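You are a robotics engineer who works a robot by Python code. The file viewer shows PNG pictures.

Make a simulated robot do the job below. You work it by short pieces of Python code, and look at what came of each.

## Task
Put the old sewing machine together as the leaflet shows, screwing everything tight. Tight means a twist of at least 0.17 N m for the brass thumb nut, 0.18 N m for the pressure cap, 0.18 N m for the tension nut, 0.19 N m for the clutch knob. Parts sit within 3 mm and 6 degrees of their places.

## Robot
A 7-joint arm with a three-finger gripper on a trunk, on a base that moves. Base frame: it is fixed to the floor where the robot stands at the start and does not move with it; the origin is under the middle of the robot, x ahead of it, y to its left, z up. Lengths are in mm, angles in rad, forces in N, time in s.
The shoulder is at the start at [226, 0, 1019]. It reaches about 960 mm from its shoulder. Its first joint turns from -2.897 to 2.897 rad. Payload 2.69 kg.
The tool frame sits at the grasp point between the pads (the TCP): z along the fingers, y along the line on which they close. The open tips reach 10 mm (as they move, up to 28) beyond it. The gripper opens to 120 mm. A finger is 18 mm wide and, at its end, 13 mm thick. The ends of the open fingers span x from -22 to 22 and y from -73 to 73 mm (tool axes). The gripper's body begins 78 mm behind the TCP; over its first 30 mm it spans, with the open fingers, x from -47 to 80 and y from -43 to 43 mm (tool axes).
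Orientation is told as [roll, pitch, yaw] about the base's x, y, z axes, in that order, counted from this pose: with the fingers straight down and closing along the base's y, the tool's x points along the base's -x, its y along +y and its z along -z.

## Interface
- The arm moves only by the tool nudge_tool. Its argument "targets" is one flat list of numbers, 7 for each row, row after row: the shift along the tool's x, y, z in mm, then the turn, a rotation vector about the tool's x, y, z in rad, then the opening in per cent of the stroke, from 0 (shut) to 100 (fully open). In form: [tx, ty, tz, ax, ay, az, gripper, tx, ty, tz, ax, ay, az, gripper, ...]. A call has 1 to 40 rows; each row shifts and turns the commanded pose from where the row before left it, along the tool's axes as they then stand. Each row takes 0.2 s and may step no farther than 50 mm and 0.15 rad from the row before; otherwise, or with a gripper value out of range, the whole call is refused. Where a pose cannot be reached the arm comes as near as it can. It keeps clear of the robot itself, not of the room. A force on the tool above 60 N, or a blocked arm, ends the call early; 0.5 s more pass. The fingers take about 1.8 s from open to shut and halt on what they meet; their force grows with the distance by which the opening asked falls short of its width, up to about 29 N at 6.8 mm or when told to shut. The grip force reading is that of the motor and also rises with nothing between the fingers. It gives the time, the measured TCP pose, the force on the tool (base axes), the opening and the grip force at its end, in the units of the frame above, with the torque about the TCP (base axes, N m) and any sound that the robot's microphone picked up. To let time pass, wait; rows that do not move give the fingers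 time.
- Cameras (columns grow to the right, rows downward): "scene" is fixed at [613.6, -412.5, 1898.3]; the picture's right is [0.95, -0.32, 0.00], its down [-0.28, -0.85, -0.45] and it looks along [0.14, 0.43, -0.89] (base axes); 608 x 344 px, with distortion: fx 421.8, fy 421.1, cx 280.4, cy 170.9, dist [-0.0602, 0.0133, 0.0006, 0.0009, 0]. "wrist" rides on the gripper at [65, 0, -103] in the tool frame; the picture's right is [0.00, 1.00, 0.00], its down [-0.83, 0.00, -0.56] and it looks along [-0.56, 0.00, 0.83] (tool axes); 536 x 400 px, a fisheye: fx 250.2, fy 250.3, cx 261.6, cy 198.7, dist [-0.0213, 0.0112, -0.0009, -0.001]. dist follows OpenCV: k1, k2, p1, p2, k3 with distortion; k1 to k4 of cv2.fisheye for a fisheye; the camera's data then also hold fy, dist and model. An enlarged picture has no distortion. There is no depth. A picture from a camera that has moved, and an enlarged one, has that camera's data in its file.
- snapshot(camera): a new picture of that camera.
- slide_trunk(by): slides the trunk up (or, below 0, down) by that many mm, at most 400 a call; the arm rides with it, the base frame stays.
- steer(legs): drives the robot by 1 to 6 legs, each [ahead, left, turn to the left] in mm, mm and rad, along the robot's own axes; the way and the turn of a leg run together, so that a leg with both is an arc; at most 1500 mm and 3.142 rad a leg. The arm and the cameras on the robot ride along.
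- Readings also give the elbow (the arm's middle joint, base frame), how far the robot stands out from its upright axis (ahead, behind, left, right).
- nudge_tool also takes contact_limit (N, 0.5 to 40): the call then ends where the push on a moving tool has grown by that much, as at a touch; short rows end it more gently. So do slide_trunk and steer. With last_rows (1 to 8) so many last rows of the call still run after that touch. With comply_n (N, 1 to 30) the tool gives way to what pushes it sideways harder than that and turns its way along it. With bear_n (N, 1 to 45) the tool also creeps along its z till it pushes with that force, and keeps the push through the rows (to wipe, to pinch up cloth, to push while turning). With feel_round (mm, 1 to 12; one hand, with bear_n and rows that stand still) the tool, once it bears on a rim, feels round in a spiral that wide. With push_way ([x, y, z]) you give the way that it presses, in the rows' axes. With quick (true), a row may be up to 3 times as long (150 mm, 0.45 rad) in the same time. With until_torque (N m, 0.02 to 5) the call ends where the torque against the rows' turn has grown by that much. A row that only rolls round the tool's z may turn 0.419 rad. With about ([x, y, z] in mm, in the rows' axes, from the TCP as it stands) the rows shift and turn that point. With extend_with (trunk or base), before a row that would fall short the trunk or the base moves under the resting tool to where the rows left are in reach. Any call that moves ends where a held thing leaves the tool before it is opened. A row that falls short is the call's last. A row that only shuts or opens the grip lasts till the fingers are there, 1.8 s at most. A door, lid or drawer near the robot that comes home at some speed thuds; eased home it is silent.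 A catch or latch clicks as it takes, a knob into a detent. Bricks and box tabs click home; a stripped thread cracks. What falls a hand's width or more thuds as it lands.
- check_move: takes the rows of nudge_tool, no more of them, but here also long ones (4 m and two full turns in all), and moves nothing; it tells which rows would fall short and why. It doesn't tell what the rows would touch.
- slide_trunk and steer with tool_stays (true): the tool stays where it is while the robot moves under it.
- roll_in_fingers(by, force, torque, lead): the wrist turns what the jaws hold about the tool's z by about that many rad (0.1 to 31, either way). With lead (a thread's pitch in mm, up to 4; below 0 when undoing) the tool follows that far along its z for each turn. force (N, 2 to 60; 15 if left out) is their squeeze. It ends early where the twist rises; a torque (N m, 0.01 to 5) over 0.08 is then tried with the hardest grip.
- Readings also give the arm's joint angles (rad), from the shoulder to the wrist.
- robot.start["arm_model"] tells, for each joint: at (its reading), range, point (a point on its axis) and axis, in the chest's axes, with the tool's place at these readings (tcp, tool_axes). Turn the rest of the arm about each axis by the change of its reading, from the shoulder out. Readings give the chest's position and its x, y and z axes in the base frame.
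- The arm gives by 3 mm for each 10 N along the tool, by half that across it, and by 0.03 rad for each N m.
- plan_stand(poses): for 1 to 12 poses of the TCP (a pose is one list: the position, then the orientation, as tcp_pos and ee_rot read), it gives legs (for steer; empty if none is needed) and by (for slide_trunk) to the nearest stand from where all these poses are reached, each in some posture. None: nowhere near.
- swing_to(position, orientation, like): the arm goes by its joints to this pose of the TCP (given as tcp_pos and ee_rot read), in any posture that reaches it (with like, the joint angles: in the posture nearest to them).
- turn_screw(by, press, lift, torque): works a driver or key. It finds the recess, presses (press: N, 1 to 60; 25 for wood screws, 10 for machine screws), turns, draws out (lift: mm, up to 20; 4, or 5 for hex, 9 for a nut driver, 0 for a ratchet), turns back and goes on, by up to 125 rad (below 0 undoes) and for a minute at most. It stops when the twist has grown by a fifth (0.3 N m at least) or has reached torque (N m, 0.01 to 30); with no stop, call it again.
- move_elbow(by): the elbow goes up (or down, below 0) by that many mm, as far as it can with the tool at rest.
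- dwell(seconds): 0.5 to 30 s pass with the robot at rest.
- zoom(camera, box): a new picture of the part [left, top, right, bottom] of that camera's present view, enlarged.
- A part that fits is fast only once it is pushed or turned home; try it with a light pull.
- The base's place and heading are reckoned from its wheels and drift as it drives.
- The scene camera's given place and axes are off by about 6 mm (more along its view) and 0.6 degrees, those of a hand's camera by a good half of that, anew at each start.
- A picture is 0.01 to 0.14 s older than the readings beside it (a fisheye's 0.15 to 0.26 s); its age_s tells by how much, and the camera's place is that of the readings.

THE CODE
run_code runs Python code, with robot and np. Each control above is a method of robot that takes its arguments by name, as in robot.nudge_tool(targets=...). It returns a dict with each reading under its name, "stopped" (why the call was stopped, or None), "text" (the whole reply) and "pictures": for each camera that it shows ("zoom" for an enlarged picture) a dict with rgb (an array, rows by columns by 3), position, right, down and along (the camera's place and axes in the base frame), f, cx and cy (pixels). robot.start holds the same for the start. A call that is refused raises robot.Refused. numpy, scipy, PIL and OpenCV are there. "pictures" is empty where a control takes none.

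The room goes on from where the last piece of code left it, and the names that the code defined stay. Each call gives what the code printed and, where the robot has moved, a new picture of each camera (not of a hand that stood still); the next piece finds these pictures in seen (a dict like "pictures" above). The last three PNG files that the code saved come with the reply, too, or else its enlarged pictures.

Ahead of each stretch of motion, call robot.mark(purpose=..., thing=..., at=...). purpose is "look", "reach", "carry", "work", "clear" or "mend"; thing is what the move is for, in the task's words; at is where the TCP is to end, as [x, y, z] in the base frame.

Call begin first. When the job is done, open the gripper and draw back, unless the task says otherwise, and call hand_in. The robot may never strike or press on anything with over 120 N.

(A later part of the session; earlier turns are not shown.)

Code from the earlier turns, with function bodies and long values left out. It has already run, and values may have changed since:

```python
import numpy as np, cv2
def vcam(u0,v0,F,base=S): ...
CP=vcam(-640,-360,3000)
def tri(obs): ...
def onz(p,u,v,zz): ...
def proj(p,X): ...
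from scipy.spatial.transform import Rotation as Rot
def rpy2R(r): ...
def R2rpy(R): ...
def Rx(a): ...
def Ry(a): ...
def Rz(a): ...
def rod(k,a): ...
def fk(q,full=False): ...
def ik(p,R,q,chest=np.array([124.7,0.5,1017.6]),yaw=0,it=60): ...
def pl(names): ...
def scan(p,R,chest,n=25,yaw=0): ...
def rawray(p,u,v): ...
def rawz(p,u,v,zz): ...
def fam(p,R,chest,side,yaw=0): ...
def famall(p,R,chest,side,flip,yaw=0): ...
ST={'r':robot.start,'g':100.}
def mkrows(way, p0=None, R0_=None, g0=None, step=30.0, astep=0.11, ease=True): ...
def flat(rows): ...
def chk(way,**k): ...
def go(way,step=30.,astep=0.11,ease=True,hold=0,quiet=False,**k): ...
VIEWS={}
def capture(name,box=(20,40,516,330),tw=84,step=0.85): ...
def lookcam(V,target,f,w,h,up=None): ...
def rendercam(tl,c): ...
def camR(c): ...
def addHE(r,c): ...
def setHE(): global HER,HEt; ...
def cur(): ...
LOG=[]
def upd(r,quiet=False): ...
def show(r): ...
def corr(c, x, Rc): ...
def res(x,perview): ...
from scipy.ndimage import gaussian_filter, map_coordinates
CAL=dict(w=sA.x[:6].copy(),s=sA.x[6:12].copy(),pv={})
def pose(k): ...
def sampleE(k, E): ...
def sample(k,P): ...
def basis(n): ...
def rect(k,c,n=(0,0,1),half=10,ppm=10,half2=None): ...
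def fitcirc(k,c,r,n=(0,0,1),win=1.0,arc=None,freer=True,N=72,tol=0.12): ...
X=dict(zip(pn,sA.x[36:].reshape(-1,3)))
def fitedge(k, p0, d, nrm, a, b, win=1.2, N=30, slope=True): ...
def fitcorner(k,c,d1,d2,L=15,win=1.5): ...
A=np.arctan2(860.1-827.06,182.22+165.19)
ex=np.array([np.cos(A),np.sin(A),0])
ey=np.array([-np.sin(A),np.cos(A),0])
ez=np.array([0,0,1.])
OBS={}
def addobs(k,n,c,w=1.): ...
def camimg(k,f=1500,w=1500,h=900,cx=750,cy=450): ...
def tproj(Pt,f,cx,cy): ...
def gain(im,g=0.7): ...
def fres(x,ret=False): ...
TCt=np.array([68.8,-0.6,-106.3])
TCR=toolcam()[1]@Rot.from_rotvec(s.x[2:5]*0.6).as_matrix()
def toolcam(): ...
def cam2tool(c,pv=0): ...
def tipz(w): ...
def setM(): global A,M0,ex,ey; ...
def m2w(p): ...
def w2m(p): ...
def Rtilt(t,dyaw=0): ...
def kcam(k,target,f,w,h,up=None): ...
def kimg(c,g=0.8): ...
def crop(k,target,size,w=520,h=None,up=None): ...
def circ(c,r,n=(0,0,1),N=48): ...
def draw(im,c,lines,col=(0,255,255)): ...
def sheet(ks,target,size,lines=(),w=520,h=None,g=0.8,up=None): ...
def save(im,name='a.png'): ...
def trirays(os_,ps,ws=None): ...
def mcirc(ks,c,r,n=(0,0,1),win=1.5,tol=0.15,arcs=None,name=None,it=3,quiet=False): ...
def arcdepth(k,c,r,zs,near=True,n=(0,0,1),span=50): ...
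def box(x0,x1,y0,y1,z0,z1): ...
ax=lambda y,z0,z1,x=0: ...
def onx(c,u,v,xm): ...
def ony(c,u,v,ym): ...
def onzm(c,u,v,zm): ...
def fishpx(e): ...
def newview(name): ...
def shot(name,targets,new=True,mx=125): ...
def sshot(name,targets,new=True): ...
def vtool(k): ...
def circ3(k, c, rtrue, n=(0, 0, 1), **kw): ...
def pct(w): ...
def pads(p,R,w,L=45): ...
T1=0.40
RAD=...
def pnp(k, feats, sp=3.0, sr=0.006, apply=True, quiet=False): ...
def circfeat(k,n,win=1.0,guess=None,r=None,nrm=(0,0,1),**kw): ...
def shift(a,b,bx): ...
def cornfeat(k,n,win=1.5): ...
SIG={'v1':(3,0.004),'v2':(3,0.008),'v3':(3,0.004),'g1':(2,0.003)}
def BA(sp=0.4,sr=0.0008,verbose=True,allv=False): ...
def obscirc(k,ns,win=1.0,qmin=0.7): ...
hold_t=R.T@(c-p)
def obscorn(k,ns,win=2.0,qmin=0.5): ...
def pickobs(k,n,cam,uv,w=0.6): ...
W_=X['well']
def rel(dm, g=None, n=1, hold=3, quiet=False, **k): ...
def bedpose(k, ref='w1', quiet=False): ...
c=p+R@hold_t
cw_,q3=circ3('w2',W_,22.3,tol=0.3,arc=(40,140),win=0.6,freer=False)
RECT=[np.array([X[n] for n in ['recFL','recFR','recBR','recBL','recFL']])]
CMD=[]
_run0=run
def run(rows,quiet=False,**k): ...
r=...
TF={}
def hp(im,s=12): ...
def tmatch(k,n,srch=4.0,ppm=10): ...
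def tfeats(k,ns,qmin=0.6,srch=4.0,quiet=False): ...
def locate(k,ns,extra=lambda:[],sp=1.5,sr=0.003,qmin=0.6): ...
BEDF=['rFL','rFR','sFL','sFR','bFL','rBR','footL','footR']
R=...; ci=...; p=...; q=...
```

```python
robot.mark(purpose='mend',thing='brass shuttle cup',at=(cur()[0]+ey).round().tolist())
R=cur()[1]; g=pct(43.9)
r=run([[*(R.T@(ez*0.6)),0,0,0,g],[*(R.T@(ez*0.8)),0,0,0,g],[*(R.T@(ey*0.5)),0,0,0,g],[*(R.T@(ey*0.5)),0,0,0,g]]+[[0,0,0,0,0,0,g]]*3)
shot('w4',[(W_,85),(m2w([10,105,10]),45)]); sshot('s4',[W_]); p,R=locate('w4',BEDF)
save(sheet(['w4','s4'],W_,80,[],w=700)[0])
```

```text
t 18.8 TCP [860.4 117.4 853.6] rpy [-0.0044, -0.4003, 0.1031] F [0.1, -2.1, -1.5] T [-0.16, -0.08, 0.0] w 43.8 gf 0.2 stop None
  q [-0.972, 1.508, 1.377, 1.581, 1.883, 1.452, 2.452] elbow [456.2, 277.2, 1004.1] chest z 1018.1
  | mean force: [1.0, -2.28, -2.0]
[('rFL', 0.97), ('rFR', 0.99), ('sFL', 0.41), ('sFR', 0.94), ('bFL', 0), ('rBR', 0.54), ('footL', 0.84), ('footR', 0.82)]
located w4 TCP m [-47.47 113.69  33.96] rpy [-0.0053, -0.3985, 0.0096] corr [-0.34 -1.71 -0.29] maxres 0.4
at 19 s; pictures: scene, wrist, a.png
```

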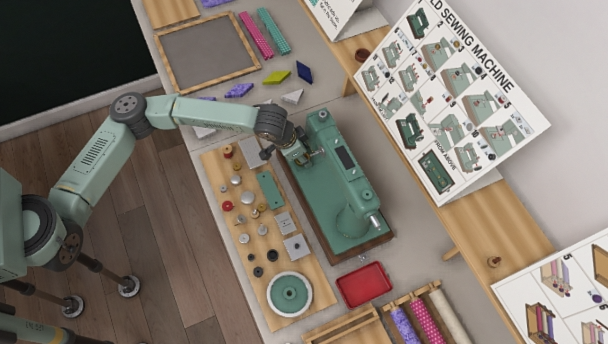

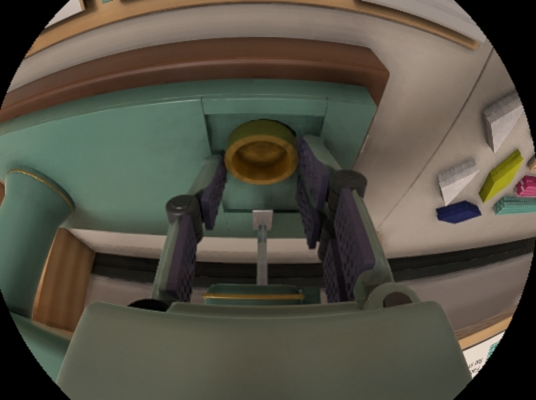

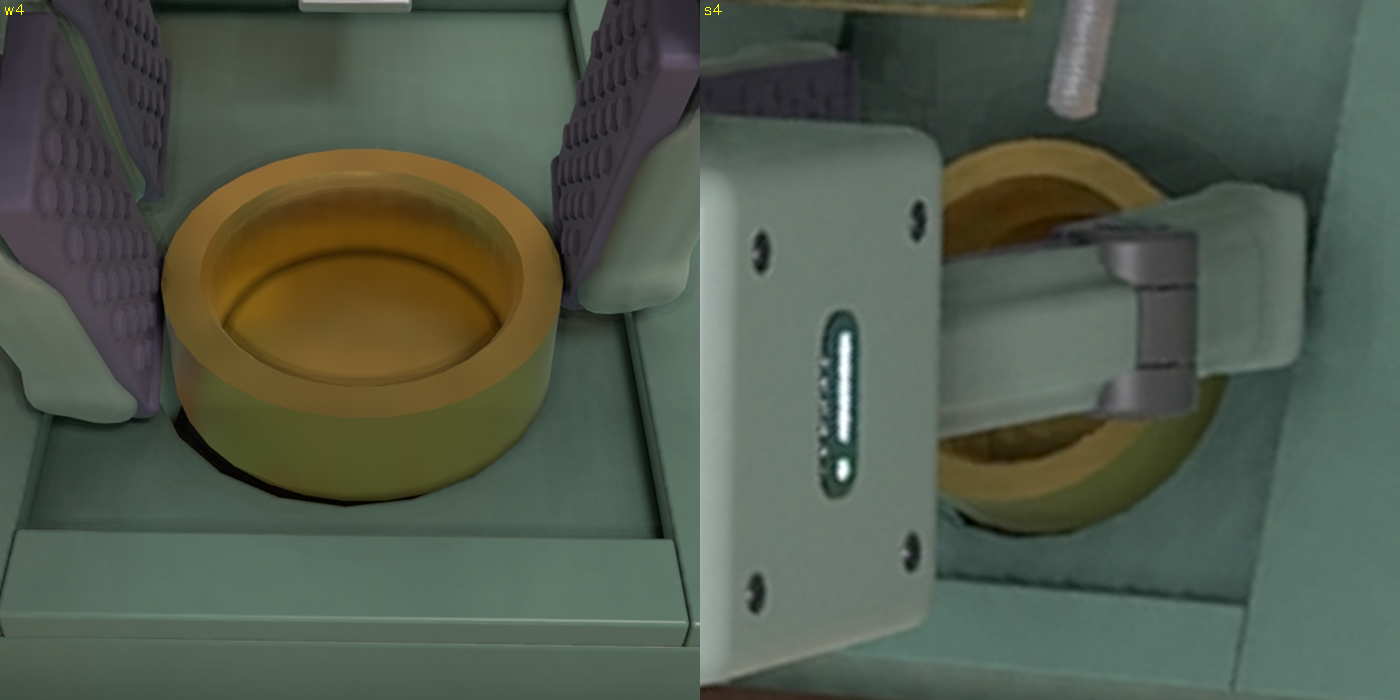

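```python
r=rel([0,-0.2,1.0],n=2,hold=3)
shot('w5',[(W_,85),(m2w([10,105,10]),45)]); sshot('s5',[W_]); p,R=locate('w5',BEDF)
save(sheet(['w5','s5'],W_,80,[],w=700)[0])
```

```text
t 19.9 TCP [860.4 117.3 853.6] rpy [-0.0047, -0.4004, 0.103] F [1.2, -2.2, -1.4] T [-0.15, -0.07, -0.01] w 43.8 gf 0.0 stop None
  q [-0.972, 1.508, 1.377, 1.581, 1.883, 1.452, 2.452] elbow [456.2, 277.2, 1004.1] chest z 1018.2
  | mean force: [1.32, -2.0, -1.42]
[('rFL', 0.97), ('rFR', 0.99), ('sFL', 0.41), ('sFR', 0.94), ('bFL', 0), ('rBR', 0.55), ('footL', 0.83), ('footR', 0.83)]
located w5 TCP m [-47.5  113.68  33.99] rpy [-0.0055, -0.399, 0.0094] corr [-0.31 -1.67 -0.32] maxres 0.4
at 20 s; pictures: scene, wrist, a.png
```

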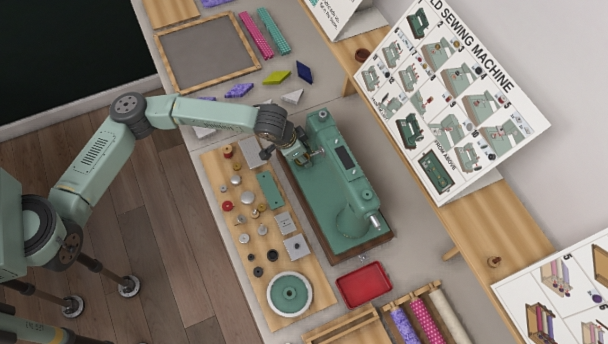

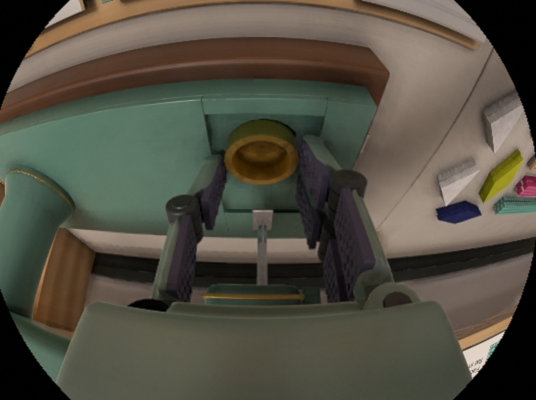

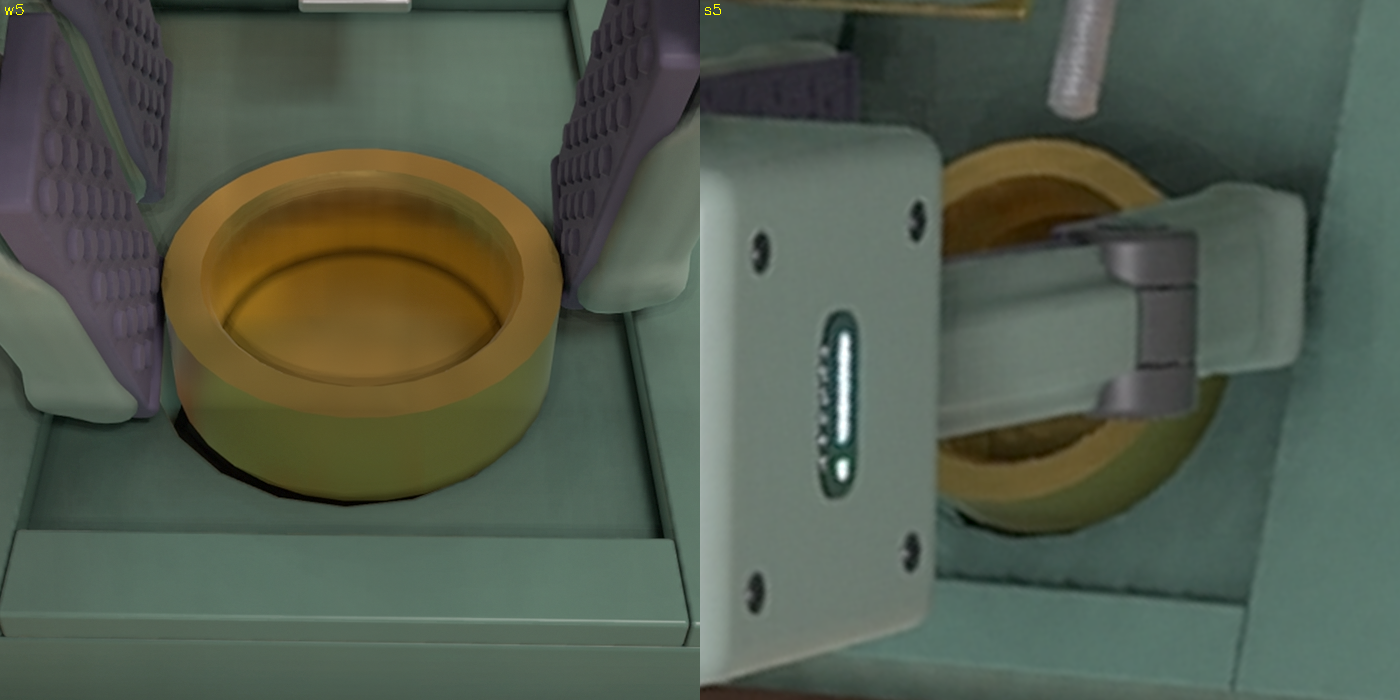

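```python
R=cur()[1]; g=ST['g']
def mv(dm): return dm[0]*ex+dm[1]*ey+dm[2]*ez
r=run([[*(R.T@mv([-1.3,0,0.7])),0,0,0,g],[*(R.T@mv([1.4,0,-0.7])),0,0,0,g]]+[[0,0,0,0,0,0,g]]*3)
shot('w6',[(W_,85),(m2w([10,105,10]),45)]); sshot('s6',[W_]); p,R=locate('w6',BEDF)
save(sheet(['w6','s6'],W_,80,[],w=700)[0])
```

```text
t 21.0 TCP [859.7 117.7 856.1] rpy [0.0025, -0.3999, 0.1015] F [-1.7, 0.3, 1.2] T [0.07, 0.03, 0.03] w 43.8 gf 0.1 stop None
  q [-0.97, 1.513, 1.377, 1.578, 1.88, 1.457, 2.454] elbow [459.1, 276.1, 1005.3] chest z 1018.2
  | mean force: [-0.79, -0.34, 1.48]
[('rFL', 0.98), ('rFR', 0.99), ('sFL', 0.57), ('sFR', 0.95), ('bFL', 0), ('rBR', 0.52), ('footL', 0.88), ('footR', 0.89)]
located w6 TCP m [-47.48 115.04  36.28] rpy [0.0018, -0.397, 0.0082] corr [ 0.39 -0.72 -0.42] maxres 0.6
at 21 s; pictures: scene, wrist, a.png
```

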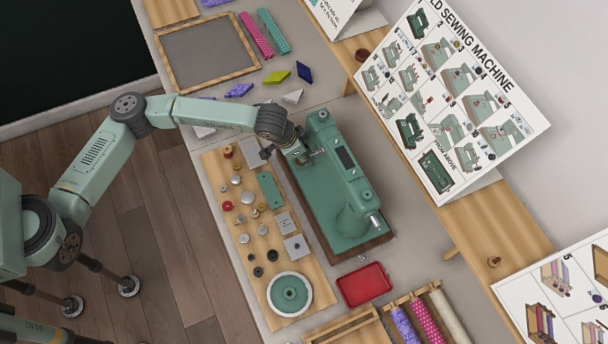

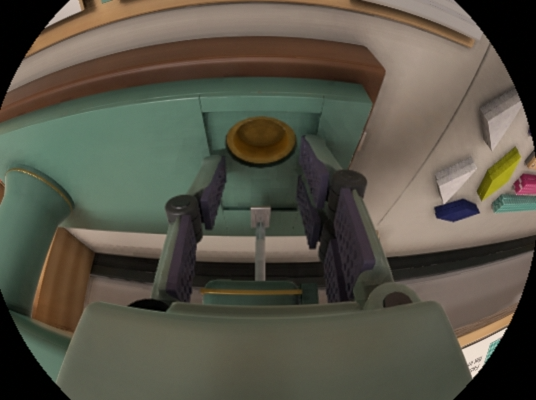

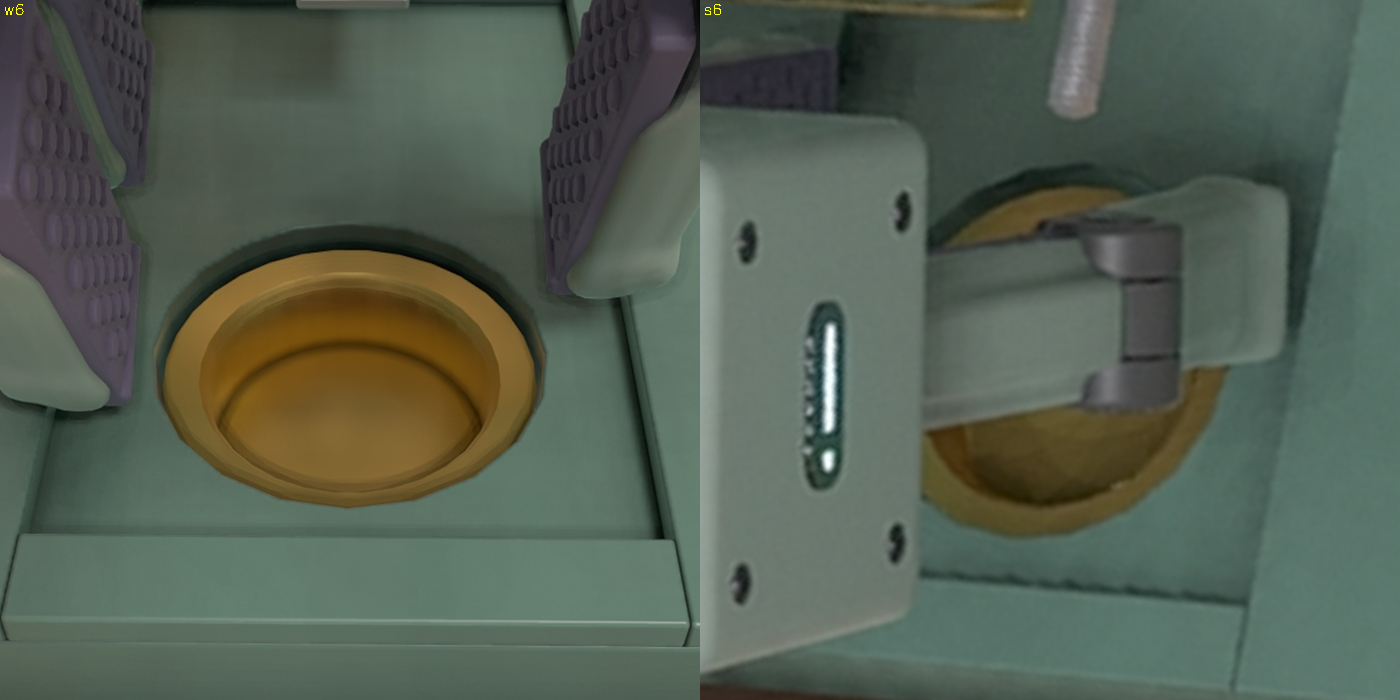

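```python
c,r_,q=fitcirc('w6',X['well']-3.5*ez,17.33,tol=0.2); ci,q=circ3('w6',c,17.33,tol=0.2); print('race in well',w2m(ci),q); X['raceIn']=ci
def meas(): return cam2tool(ST['c'])
ST['cmd']=(p-ez*0.4,R)
def cur(): return ST['cmd']
def integ(p,R,rows,about=None):
    for row in rows:
        if about is None: p=p+R@row[:3]; R=R@Rot.from_rotvec(row[3:6]).as_matrix()
        else:
            a=p+R@np.array(about)+R@row[:3]; R=R@Rot.from_rotvec(row[3:6]).as_matrix(); p=a-R@np.array(about)
    return p,R
def show(r):
    p,R=meas(); pc,Rc=cur()
    print('t',r['time_s'],'cmd m',w2m(pc).round(1),'read-cmd',(w2m(p)-w2m(pc)).round(1),(Rot.from_matrix(R@Rc.T).as_rotvec()*1e3).round(),'F',r['force'],'T',r['torque'],'w',r['gripper_width'],'gf',r['grasp_force'],'stop',r['stopped'])
    print('  q',r['joint angles'],'elbow',r['elbow'],'chest z',r['chest position'][2])
    for l in r['text'].split('\n'):
        if not any(l.startswith(k) for k in ['time_s','tcp_pos','ee_rot','force:','torque:','gripper_width','grasp_force','joint angles','elbow','trunk travel','robot x','stands out','chest','joints allow']): print('  |',l)
def run(rows,quiet=False,**k):
    rows=np.array(rows,float).reshape(-1,7)
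    r=robot.nudge_tool(targets=flat(rows),**k); ST['g']=float(rows[-1,6]); upd(r,True)
    if r['stopped'] or any(a in k for a in ('bear_n','comply_n','feel_round')): ST['cmd']=meas()
    else: ST['cmd']=integ(*ST['cmd'],rows,k.get('about'))
    if not quiet: show(r)
    return r
def newview(name,wc=0.7):
    c=ST['c']; VIEWS[name]=V=dict(tiles=[],position=c['position'],right=c['right'],down=c['down'],along=c['along'],w=ST['r']['gripper_width'],cmd=cur()); CAL['pv'].pop(name,None)
    p,R=cur(); o=p+R@TCt; Rt=R@TCR; Rc=camR(V)
    CAL['pv'][name]=wc*(np.r_[Rc.T@(o-V['position']),Rot.from_matrix(Rc.T@Rt).as_rotvec()]-CAL['w'])
def sync(k,f=1.0):
    p,R=vtool(k); pc,Rc=cur(); print('sync',w2m(p)-w2m(pc),(Rot.from_matrix(R@Rc.T).as_rotvec()*1e3).round(1))
    ST['cmd']=(pc+f*(p-pc),Rot.from_rotvec(f*Rot.from_matrix(R@Rc.T).as_rotvec()).as_matrix()@Rc)
RAD['case']=11.73
Rg=Rtilt(T1); pg=X['case']-4.0*ez-Rg@[6.5,0,tipz(31.5)]; print(w2m(pg))
robot.mark(purpose='reach',thing='black bobbin case',at=pg.round().tolist())
g=pct(46); pm=w2m(pg)
way=[(m2w([-55,115,52]),Rg,None,16),(m2w([-115,85,60]),Rg,g,32),(m2w([-150,-40,58]),Rg,g,38),(m2w([pm[0]+12,pm[1]+3,22]),Rg,g,32),(pg+ez*12,Rg,g,18),(pg+ez*3.5,Rg,g,9)]
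chk(way); r=go(way,hold=3)
shot('c1',[(X['case'],60),(X['tspring'],25),(X['sknob'],25)])
c,q=circ3('c1',X['case'],11.73,tol=0.2); c2_,q2=circ3('c1',X['case'],15.73,tol=0.2); p,R=vtool('c1'); print(w2m(c)-w2m(X['case']),w2m(c2_)-w2m(X['case']),q,q2,'in tool',R.T@(c-4*ez-p))
save(sheet(['c1'],c,70,[circ(c,11.73),circ(c,15.73)]+pads(p,R,r['gripper_width']),w=600)[0])
```

```text
race in well [-43.94 114.73  -7.22] 0.8055555555555556
[-232.99  -98.83  -17.03]
every row is in reach
t 24.5 cmd m [-233.   -98.8  -13.5] read-cmd [-1.2  2.2 -0.9] [2. 1. 0.] F [0.2, -0.2, 0.1] T [0.02, 0.02, -0.01] w 46.4 gf 0.0 stop None
  q [-0.773, 1.47, 1.518, 2.176, 2.025, 1.632, 1.684] elbow [506.2, 225.9, 990.8] chest z 1022.3
  | mean force: [-0.3, 0.06, -0.05]
[ 0.6  -0.35 -0.4 ] [ 0.48 -0.34 -0.31] 0.8888888888888888 1.0 in tool [ 7.03 -1.01 31.69]
at 25 s; pictures: scene, wrist, a.png
```

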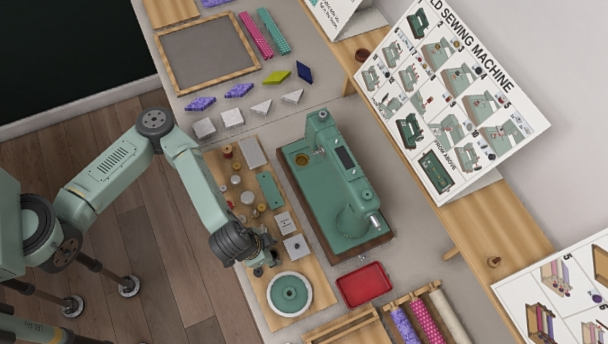

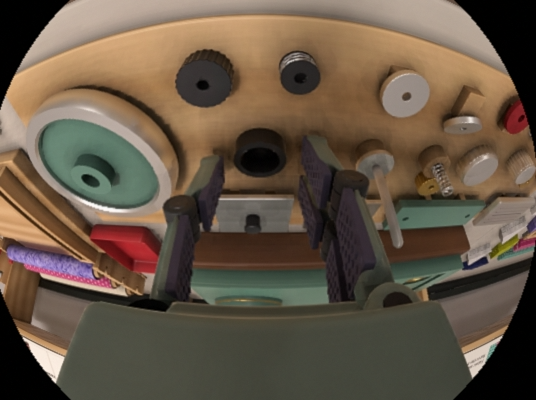

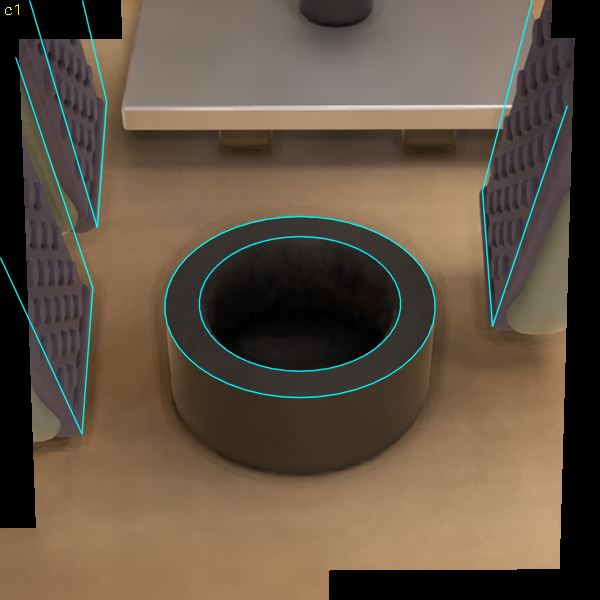

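```python
shot('c1',[(X['tnut'],45),(X['disc2'],45),(X['disc1'],45),(X['hub'],130),(X['pin']-40*ez,50),(X['pin']-10*ez,45),(X['spring']-10*ez,50),(X['felt'],45),(X['covR'],20)],new=False)
d=R.T@(c-4*ez-p)-[6.5,-0.2,28.0]; g=pct(27.5)
r=run([[*d,0,0,0,pct(38)],[0,0,0,0,0,0,g],[0,0,0,0,0,0,g]])
shot('c2',[(X['case'],50)]); p,R=vtool('c2'); c,q=circ3('c2',X['case'],15.73,tol=0.2); hold_t=R.T@(c-p); print(q,hold_t,R.T@(c-4*ez-p))
assert r['grasp_force']>6 and r['gripper_width']>29
top=X['raceIn']+ez*(13+5.5); pt=top-Rg@hold_t; p0=cur()[0]; pm=w2m(pt)
robot.mark(purpose='carry',thing='black bobbin case',at=(pt-5*ez).round().tolist())
way=[(p0+ez*14,Rg,None,12),(p0+ez*50+ex*20,Rg,None,28),(m2w([-150,-50,62]),Rg,None,38),(m2w([-115,85,62]),Rg,None,38),(m2w([pm[0]-12,pm[1],56]),Rg,None,28),(pt+ez*6,Rg,None,14),(pt,Rg,None,8)]
r=go(way,hold=3)
shot('w7',[(W_,85),(m2w([10,105,10]),45)]); sshot('s7',[W_]); p,R=locate('w7',BEDF); sync('w7')
ci,q=circ3('w7',p+R@hold_t,15.73,tol=0.2); print('case top',w2m(ci),q,w2m(p+R@hold_t),'low corner',w2m(p+R@[22,16,28]))
save(sheet(['w7','s7'],W_,80,[circ(ci,15.73),circ(ci-13*ez,15.73),circ(X['raceIn'],17.33)],w=700)[0])
```

```text
t 25.7 cmd m [-232.   -99.6  -17.1] read-cmd [-0.8  1.   0.6] [1. 1. 1.] F [-0.1, 0.3, 0.2] T [0.02, -0.01, 0.0] w 31.6 gf 11.1 stop None
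  q [-0.773, 1.466, 1.525, 2.171, 2.03, 1.627, 1.686] elbow [507.9, 225.2, 987.4] chest z 1022.3
  | mean force: [-0.19, 0.05, 0.16]
0.9305555555555556 [ 5.22  0.35 24.41] [ 6.77  0.35 28.1 ]
t 29.2 cmd m [-48.6 114.4  35.8] read-cmd [-0.3 -0.3 -0.5] [ 3.  0. -1.] F [0.2, -0.6, 0.1] T [0.0, -0.03, 0.01] w 31.6 gf 11.1 stop None
  q [-0.974, 1.499, 1.375, 1.588, 1.894, 1.457, 2.459] elbow [458.8, 276.7, 1006.1] chest z 1021.9
  | mean force: [0.06, 0.37, 0.1]
[('rFL', 0.99), ('rFR', 0.99), ('sFL', 0.77), ('sFR', 0.94), ('bFL', 0), ('rBR', 0), ('footL', 0.83), ('footR', 0.81)]
located w7 TCP m [-48.67 113.9   35.11] rpy [0.0014, -0.3992, -0.0003] corr [ 0.38 -0.13 -0.11] maxres 0.3
sync [-0.03 -0.49 -0.68] [1.2 0.9 0.2]
case top [-44.29 114.31  10.89] 0.9305555555555556 [-43.99 114.28  10.6 ] low corner [-58.06 129.94   0.79]
at 29 s; pictures: scene, wrist, a.png
```

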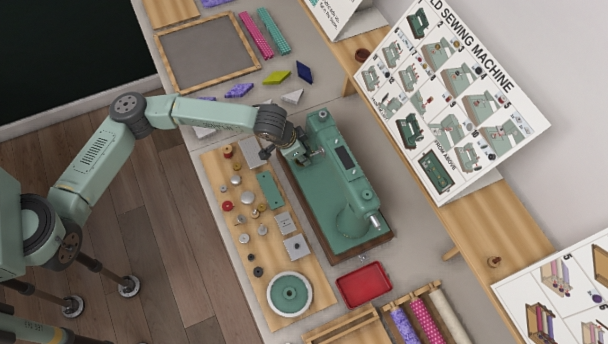

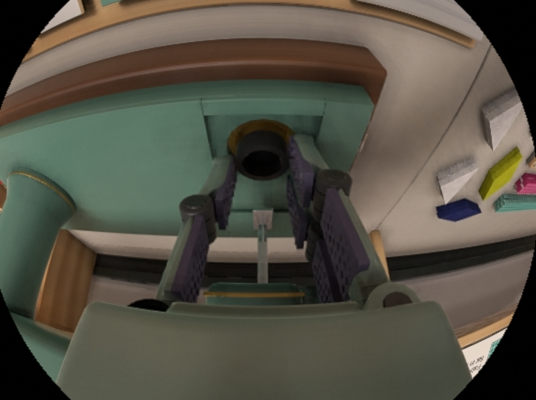

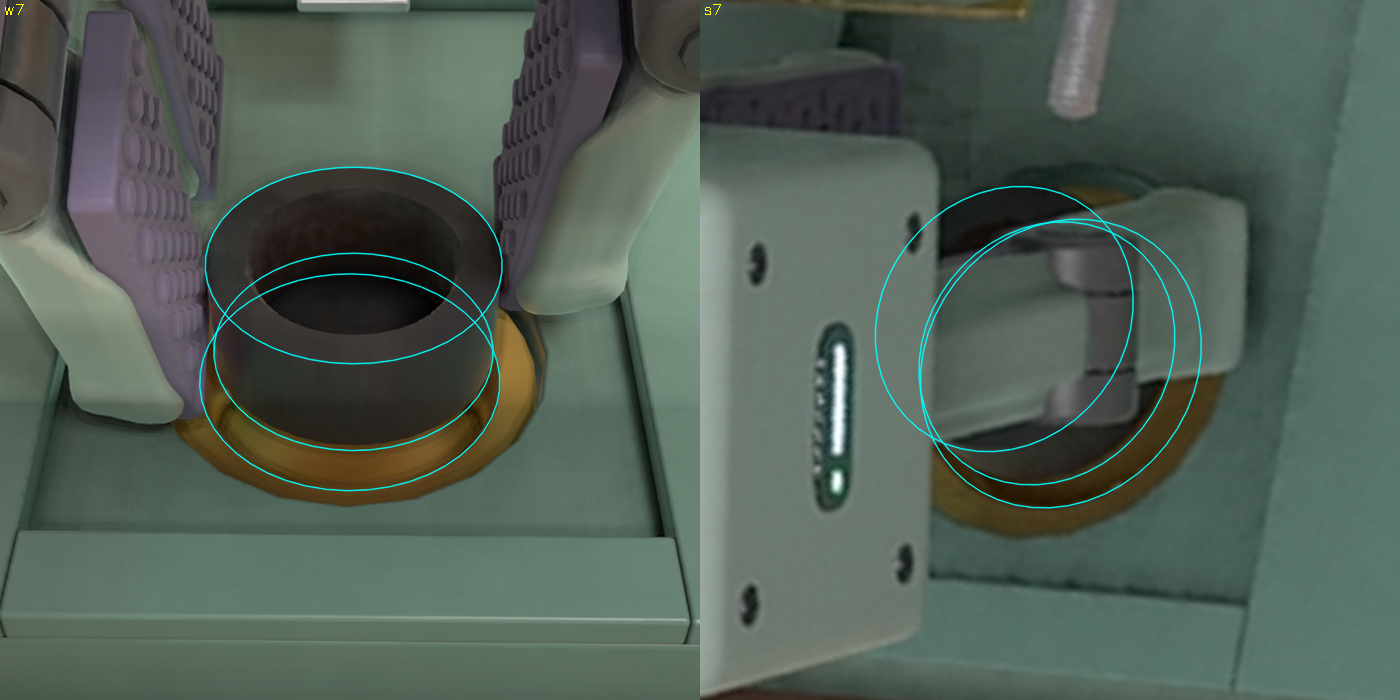

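```python
r=rel([0.2,0.4,-3.4],n=1,hold=3)
shot('w8',[(W_,85),(m2w([10,105,10]),45)]); p,R=locate('w8',BEDF); c=p+R@hold_t; e=w2m(c)-w2m(X['raceIn']); print(e)
if np.hypot(e[0],e[1])<0.9:
    robot.mark(purpose='clear',thing='black bobbin case',at=cur()[0].round().tolist())
    r=run([[0,0,0,0,0,0,pct(36)]]*3)
shot('w9',[(W_,85),(m2w([10,105,10]),45)]); p,R=locate('w9',BEDF); sync('w9',0.5)
save(sheet(['w8','w9'],W_,80,[],w=600)[0])
```

```text
t 30.1 cmd m [-48.5 114.3  31.7] read-cmd [-0.5  0.1  0.7] [-0.  0. -1.] F [0.9, -1.0, 0.3] T [0.02, -0.03, 0.02] w 31.6 gf 11.3 stop None
  q [-0.974, 1.496, 1.379, 1.588, 1.897, 1.454, 2.457] elbow [458.5, 277.5, 1003.1] chest z 1021.9
  | mean force: [0.29, 0.18, 1.7]
[('rFL', 0.98), ('rFR', 0.99), ('sFL', 0.66), ('sFR', 0.93), ('bFL', 0), ('rBR', 0.17), ('footL', 0.79), ('footR', 0.75)]
located w8 TCP m [-48.79 113.73  32.78] rpy [0.001, -0.3987, -0.0012] corr [ 0.29 -0.58  0.4 ] maxres 0.3
[-0.18 -0.64 15.48]
t 31.1 cmd m [-48.5 114.3  31.7] read-cmd [-0.7 -0.2  0.6] [ 1.  0. -1.] F [0.3, -1.7, 2.7] T [0.05, 0.02, 0.0] w 35.7 gf 0.2 stop None
  q [-0.974, 1.496, 1.381, 1.59, 1.897, 1.454, 2.457] elbow [458.5, 277.5, 1003.1] chest z 1021.9
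  | mean force: [0.31, -0.9, 2.45]
[('rFL', 0.98), ('rFR', 0.99), ('sFL', 0.58), ('sFR', 0.92), ('bFL', 0), ('rBR', 0.76), ('footL', 0.8), ('footR', 0.77)]
located w9 TCP m [-49.  113.3  32.7] rpy [0.0015, -0.3991, -0.0015] corr [ 0.19 -0.64  0.37] maxres 0.4
sync [-0.53 -1.    0.99] [ 0.   0.1 -1.2]
at 31 s; pictures: scene, wrist, a.png
```

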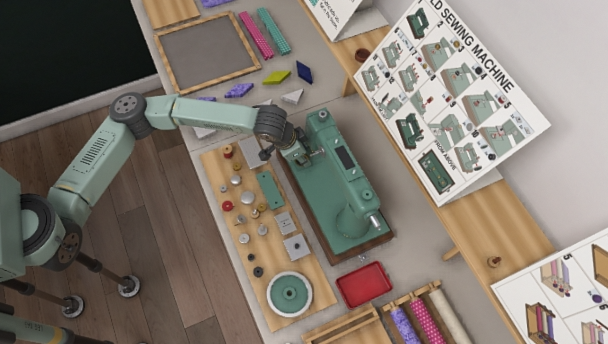

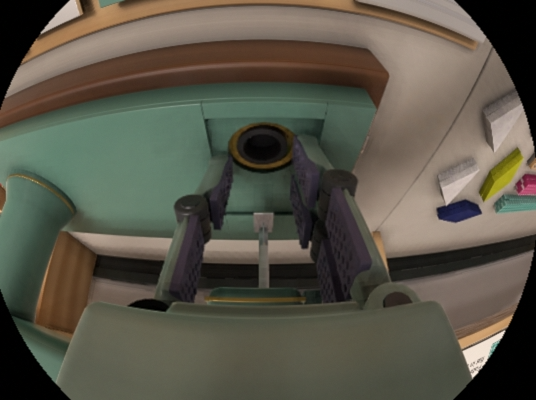

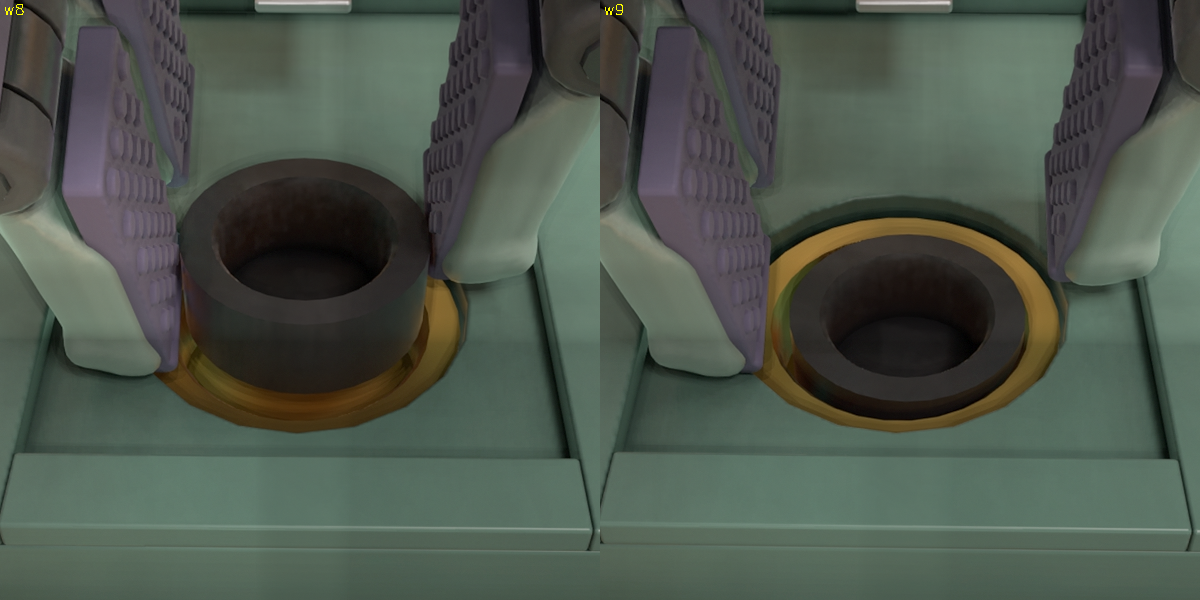

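```python
c,r_,q=fitcirc('w9',X['raceIn']+1.5*ez,11.73,tol=0.2,win=2); ci,q=circ3('w9',c,11.73,tol=0.2); co,q2=circ3('w9',ci,15.73,tol=0.2); print('case in',w2m(ci),q,w2m(co),q2,arcdepth('w9',ci,11.73,(-16,-6),False)); X['caseIn']=ci
p,R=vtool('w9')
sshot('s9',[p+R@[0,0,-60],p+R@[0,0,-160],p+R@[0,0,-110]+ex*60,p+R@[0,0,-110]-ex*60])
def tcirc(p,R,z_,r_): th=np.linspace(0,2*np.pi,49); return p+np.stack([r_*np.cos(th),r_*np.sin(th),np.full(49,z_)],1)@R.T
def tbox(p,R,x0,x1,y0,y1,z_): return p+np.array([[x0,y0,z_],[x1,y0,z_],[x1,y1,z_],[x0,y1,z_],[x0,y0,z_]])@R.T
save(sheet(['s9'],p+R@[0,0,-90],230,[tbox(p,R,-27,27,-43,43,-78),tcirc(p,R,-108,47)],w=1000)[0])
```

```text
case in [-43.89 113.7   -5.51] 0.8194444444444444 [-44.44 113.72  -5.01] 0.8611111111111112 [(-12.9, 0.6), (-11.5, 0.3), (-14.45, 0.2)]
at 31 s; pictures: a.png
```

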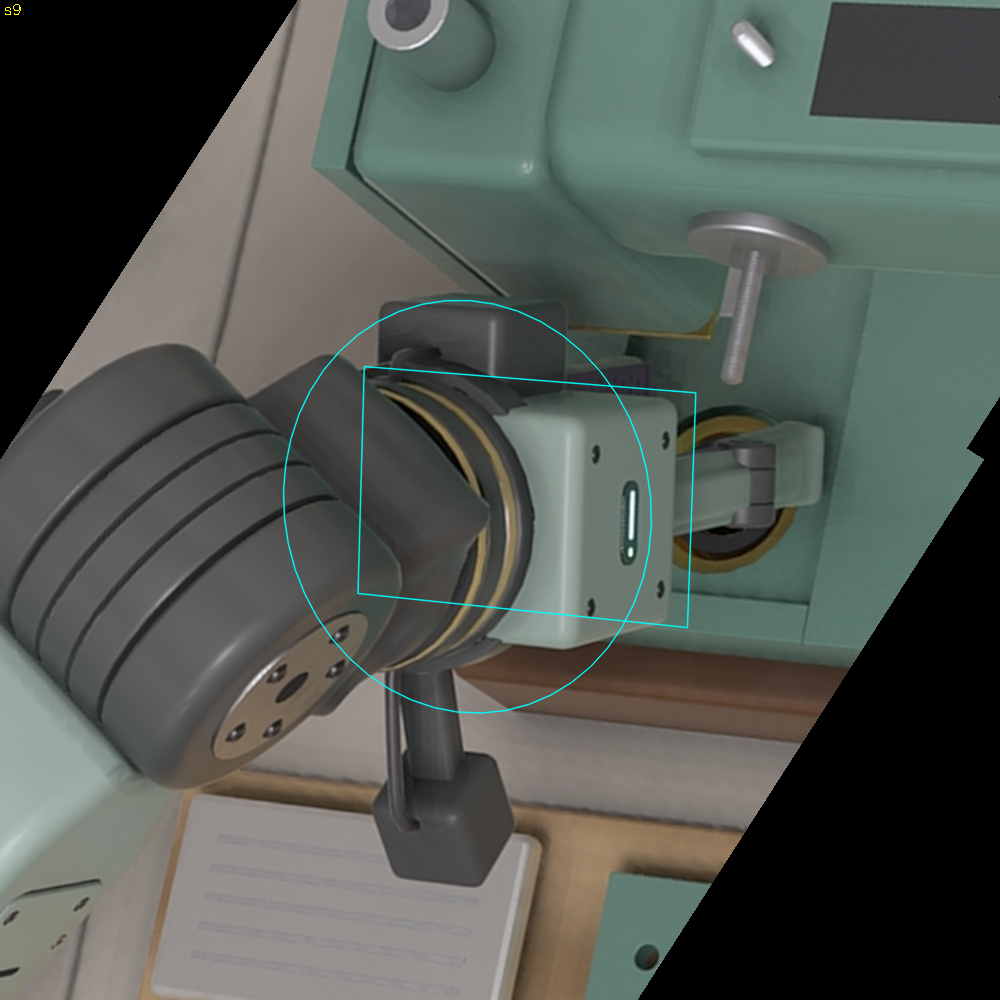

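```python
obscirc('c1',['case','tspring','tnut','disc2','hub'],win=1.2)
SIG.update(g1=(1.5,0.003),g2=(1.2,0.002),v0=(1.2,0.002),w1=(1.2,0.002),c1=(1.2,0.002))
for n,pm_ in {n:w2m(TF[n][1]) for n in TF}.items(): pass
# keep machine-frame coordinates of the templates' reference view and of placed parts through the re-fit
def reBA(**k):
    keep={n:(TF[n][0],(TF[n][1]-pose(TF[n][0])[0])@pose(TF[n][0])[1],w2m(TF[n][1])[2]) for n in TF}
    pc,Rc=cur(); pm=w2m(pc); A0=A
    BA(**k)
    for n,(ref,e,zm) in keep.items():
        o,Rc_=pose(ref); d=Rc_@e; TF[n]=(ref,o+d*((M0[2]+zm-o[2])/d[2] if TF[n][2][2]>0.5 else 1),*TF[n][2:])
    ST['cmd']=(m2w(pm),Rz(A-A0)@Rc)
reBA()
def guess(c,uv,zm):
    return m2w(onzm(c,*uv,zm))
o,Rc=pose('s'); CP2=dict(CP,position=o,right=Rc[:,0],down=Rc[:,1],along=Rc[:,2])
X['cap']=guess(CP2,(320,420),-35); X['knob']=guess(CP2,(406,548),-42); X['flange']=guess(CP2,(511,783),-41); X['holder']=guess(CP2,(458,668),-43)
ims=[]
for n,ks,sz in [('cap',['v2','v3','s'],45),('knob',['v2','v3','s'],55),('felt',['v2','v3','c1'],48),('disc1',['v2','v3','c1'],48),('flange',['v2','v3','c1'],48),('holder',['v2','v3','c1'],56)]:
    ims.append(sheet(ks,X[n],sz,[circ(X[n],0.5)],w=320)[0]); print(n,w2m(X[n]))
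save(np.vstack([np.hstack(ims[i:i+2]) for i in (0,2,4)]))
```

```text
skip c1 tspring 0.6944444444444444
cost 33.9 n 135 wrist [-1.73 -1.71 -5.72 -0.2   1.36  2.34] prior [-1.64 -1.9  -5.41 -0.54  1.39  1.89] scene [-1.24  0.59 10.1  -2.62  8.65 -4.95]
    v1 [-2.17 -2.07 -0.24] [-0.75  0.45 -1.26]
    v2 [-1.38 -1.63 -0.15] [-1.08  1.15 -0.66]
    v3 [-0.98 -2.5   0.16] [-0.76 -0.5  -1.07]
    w1 [0.48 0.16 0.15] [-1.09  1.    1.54]
   worst [(('v2', 'nBR'), 4.3), (('v0', 'nut1'), 2.4), (('s', 'nBR'), 2.0), (('v3', 'bedFL'), 2.0)] A 5.351 M0 [919.32   6.18 818.41] bed 349.78
cap [-239.23  147.92  -35.  ]
knob [-227.38   84.19  -42.  ]
felt [-289.73   82.93  -42.49]
disc1 [-266.22   30.87  -44.06]
flange [-226.88  -24.21  -41.  ]
holder [-227.55   28.63  -43.  ]
at 31 s; pictures: a.png
```

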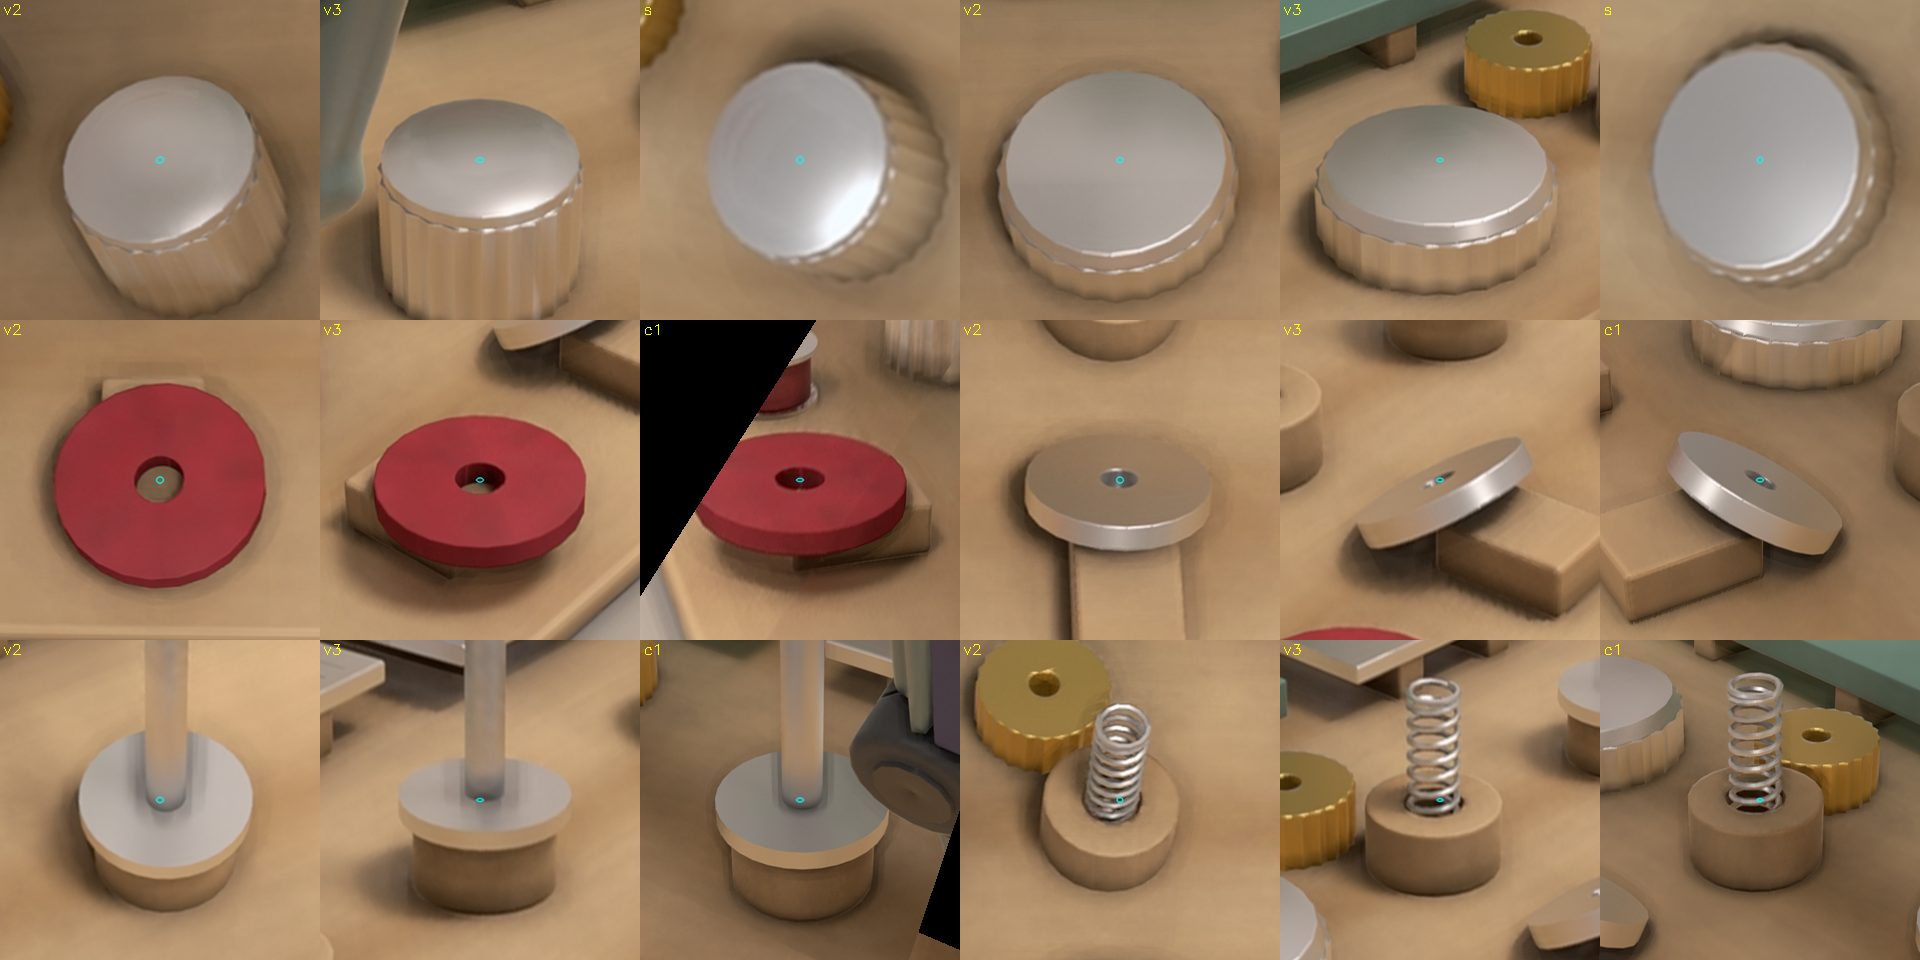

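```python
Rb=Rtilt(T1,0.22); bt=X['bobbin']-0.3*ez; pg=bt-2.4*ez-Rb@[7.5,0,tipz(20.7)]; pm=w2m(pg); print(pm)
robot.mark(purpose='reach',thing='bobbin',at=pg.round().tolist()); g=pct(32)
way=[(m2w([-55,114,52]),Rtilt(T1),None,16),(m2w([-130,120,55]),Rtilt(T1,0.05),g,34),(m2w([pm[0]+22,pm[1],24]),Rb,g,36),(pg+ez*13,Rb,g,18),(pg+ez*3.5,Rb,g,9)]
chk(way); r=go(way,hold=3)
shot('b1',[(bt,50),(X['cap'],45),(X['felt'],45),(X['knob'],50),(X['nut1'],35),(X['disc1'],45)])
RAD['bobbin']=3.15
c,q=circ3('b1',bt,10.3,tol=0.12); p,R=vtool('b1'); ch_,r_,q2=fitcirc('b1',c,3.15); print(w2m(c)-w2m(bt),q,r_,q2,np.linalg.norm(ch_-c),'in tool',R.T@(c-2.4*ez-p))
save(sheet(['b1'],c+ex*10,70,[circ(c,10.3),circ(c,3.15)]+pads(p,R,r['gripper_width']),w=600)[0])
```

```text
[-285.13  139.07  -17.93]
every row is in reach
t 34.2 cmd m [-285.1  139.1  -14.4] read-cmd [ 1.1  1.6 -1. ] [-7. -3. -5.] F [-1.4, 0.2, -0.3] T [0.02, 0.0, -0.01] w 32.9 gf 0.1 stop None
  q [-1.497, 1.386, 1.506, 2.414, 2.019, 1.593, 1.965] elbow [286.9, 351.0, 959.1] chest z 1021.9
  | mean force: [0.12, -0.39, -0.11]
[-2.93 -1.5   3.57] 0.7222222222222222 3.1136321845389068 1.0 0.4684504327042493 in tool [10.69 -1.17 25.85]
at 34 s; pictures: scene, wrist, a.png
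```

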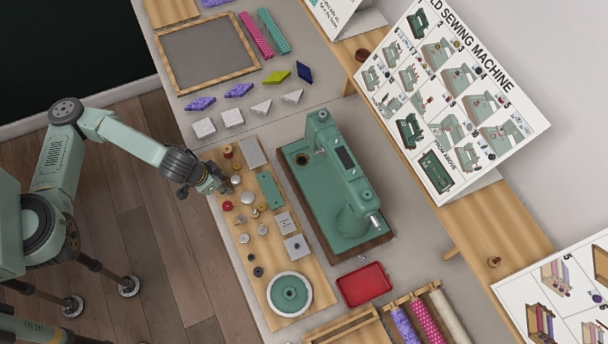

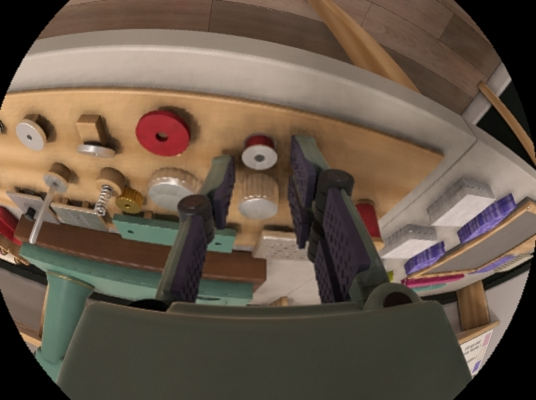

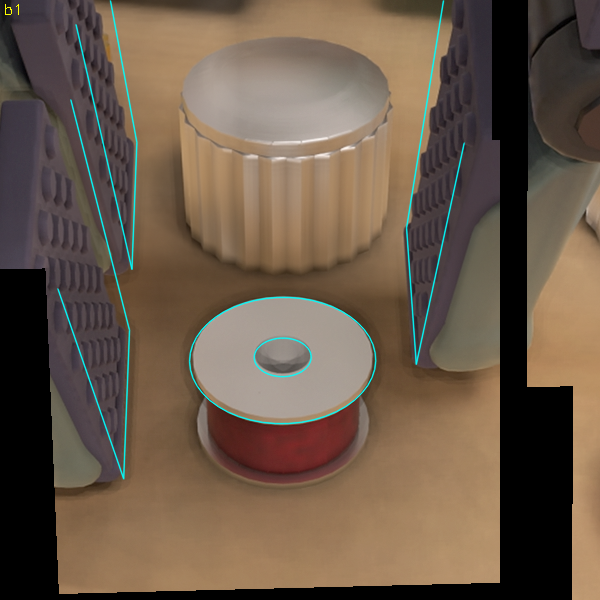

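```python
mcirc(['v1','v2','v3','s'],X['felt'],3.7,name='felt',win=1.0,tol=0.12); RAD['felt']=3.7
shot('b1',[(X['disc2'],30),(X['nut2'],30),(X['covL'],20)],new=False)
fe=[]
for n in ['bobbin','felt','disc2','nut2']:
    ft,q=circfeat('b1',n,1.2); print(n,q)
    if q>0.7: fe.append(ft); OBS[('b1',n)]=(ft[1],0.7*q)
SIG['b1']=(1.2,0.003)
pnp('b1',fe,1.0,0.003); p,R=vtool('b1'); print('in tool',R.T@(X['bobbin']-2.4*ez-p),'lowest',w2m(p+R@[22,12,27.7]),w2m(X['bobbin']))
print(fitcirc('b1',X['bobbin'],10.25,win=0.4,arc=(170,370),tol=0.1)[1:], arcdepth('b1',X['bobbin'],10.25,(-13,-8)))
sync('b1')
```

```text
felt m [-289.76   82.95  -42.14] r 3.76 [('v1', np.float64(3.75), np.float64(0.99), np.float64(0.02)), ('v2', np.float64(3.76), np.float64(0.97), np.float64(0.05)), ('v3', np.float64(3.75), np.float64(1.0), np.float64(0.03)), ('s', np.float64(3.78), np.float64(0.94), np.float64(0.03))]
bobbin 1.0
felt 1.0
disc2 0.75
nut2 0.7222222222222222
pnp b1 [ 0.05 -0.77 -0.18 -0.15  0.31 -0.84] res [-0.   0.2  0.   0.  -0.5 -0.1  0.1  0.3  0.2 -0.1  0.2 -0.1]
in tool [ 8.98 -1.19 28.8 ] lowest [-296.33  150.1   -50.15] [-281.38  139.91  -43.58]
(np.float64(10.178434442235744), np.float64(1.0)) [(-10.35, 6.3), (-10.8, 3.1), (-11.45, 2.1)]
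sync [ 0.55  1.6  -1.54] [-7.5 -3.1 -4.1]
at 34 s; pictures: 315_zoom.png, 316_zoom.png, 317_zoom.png
```

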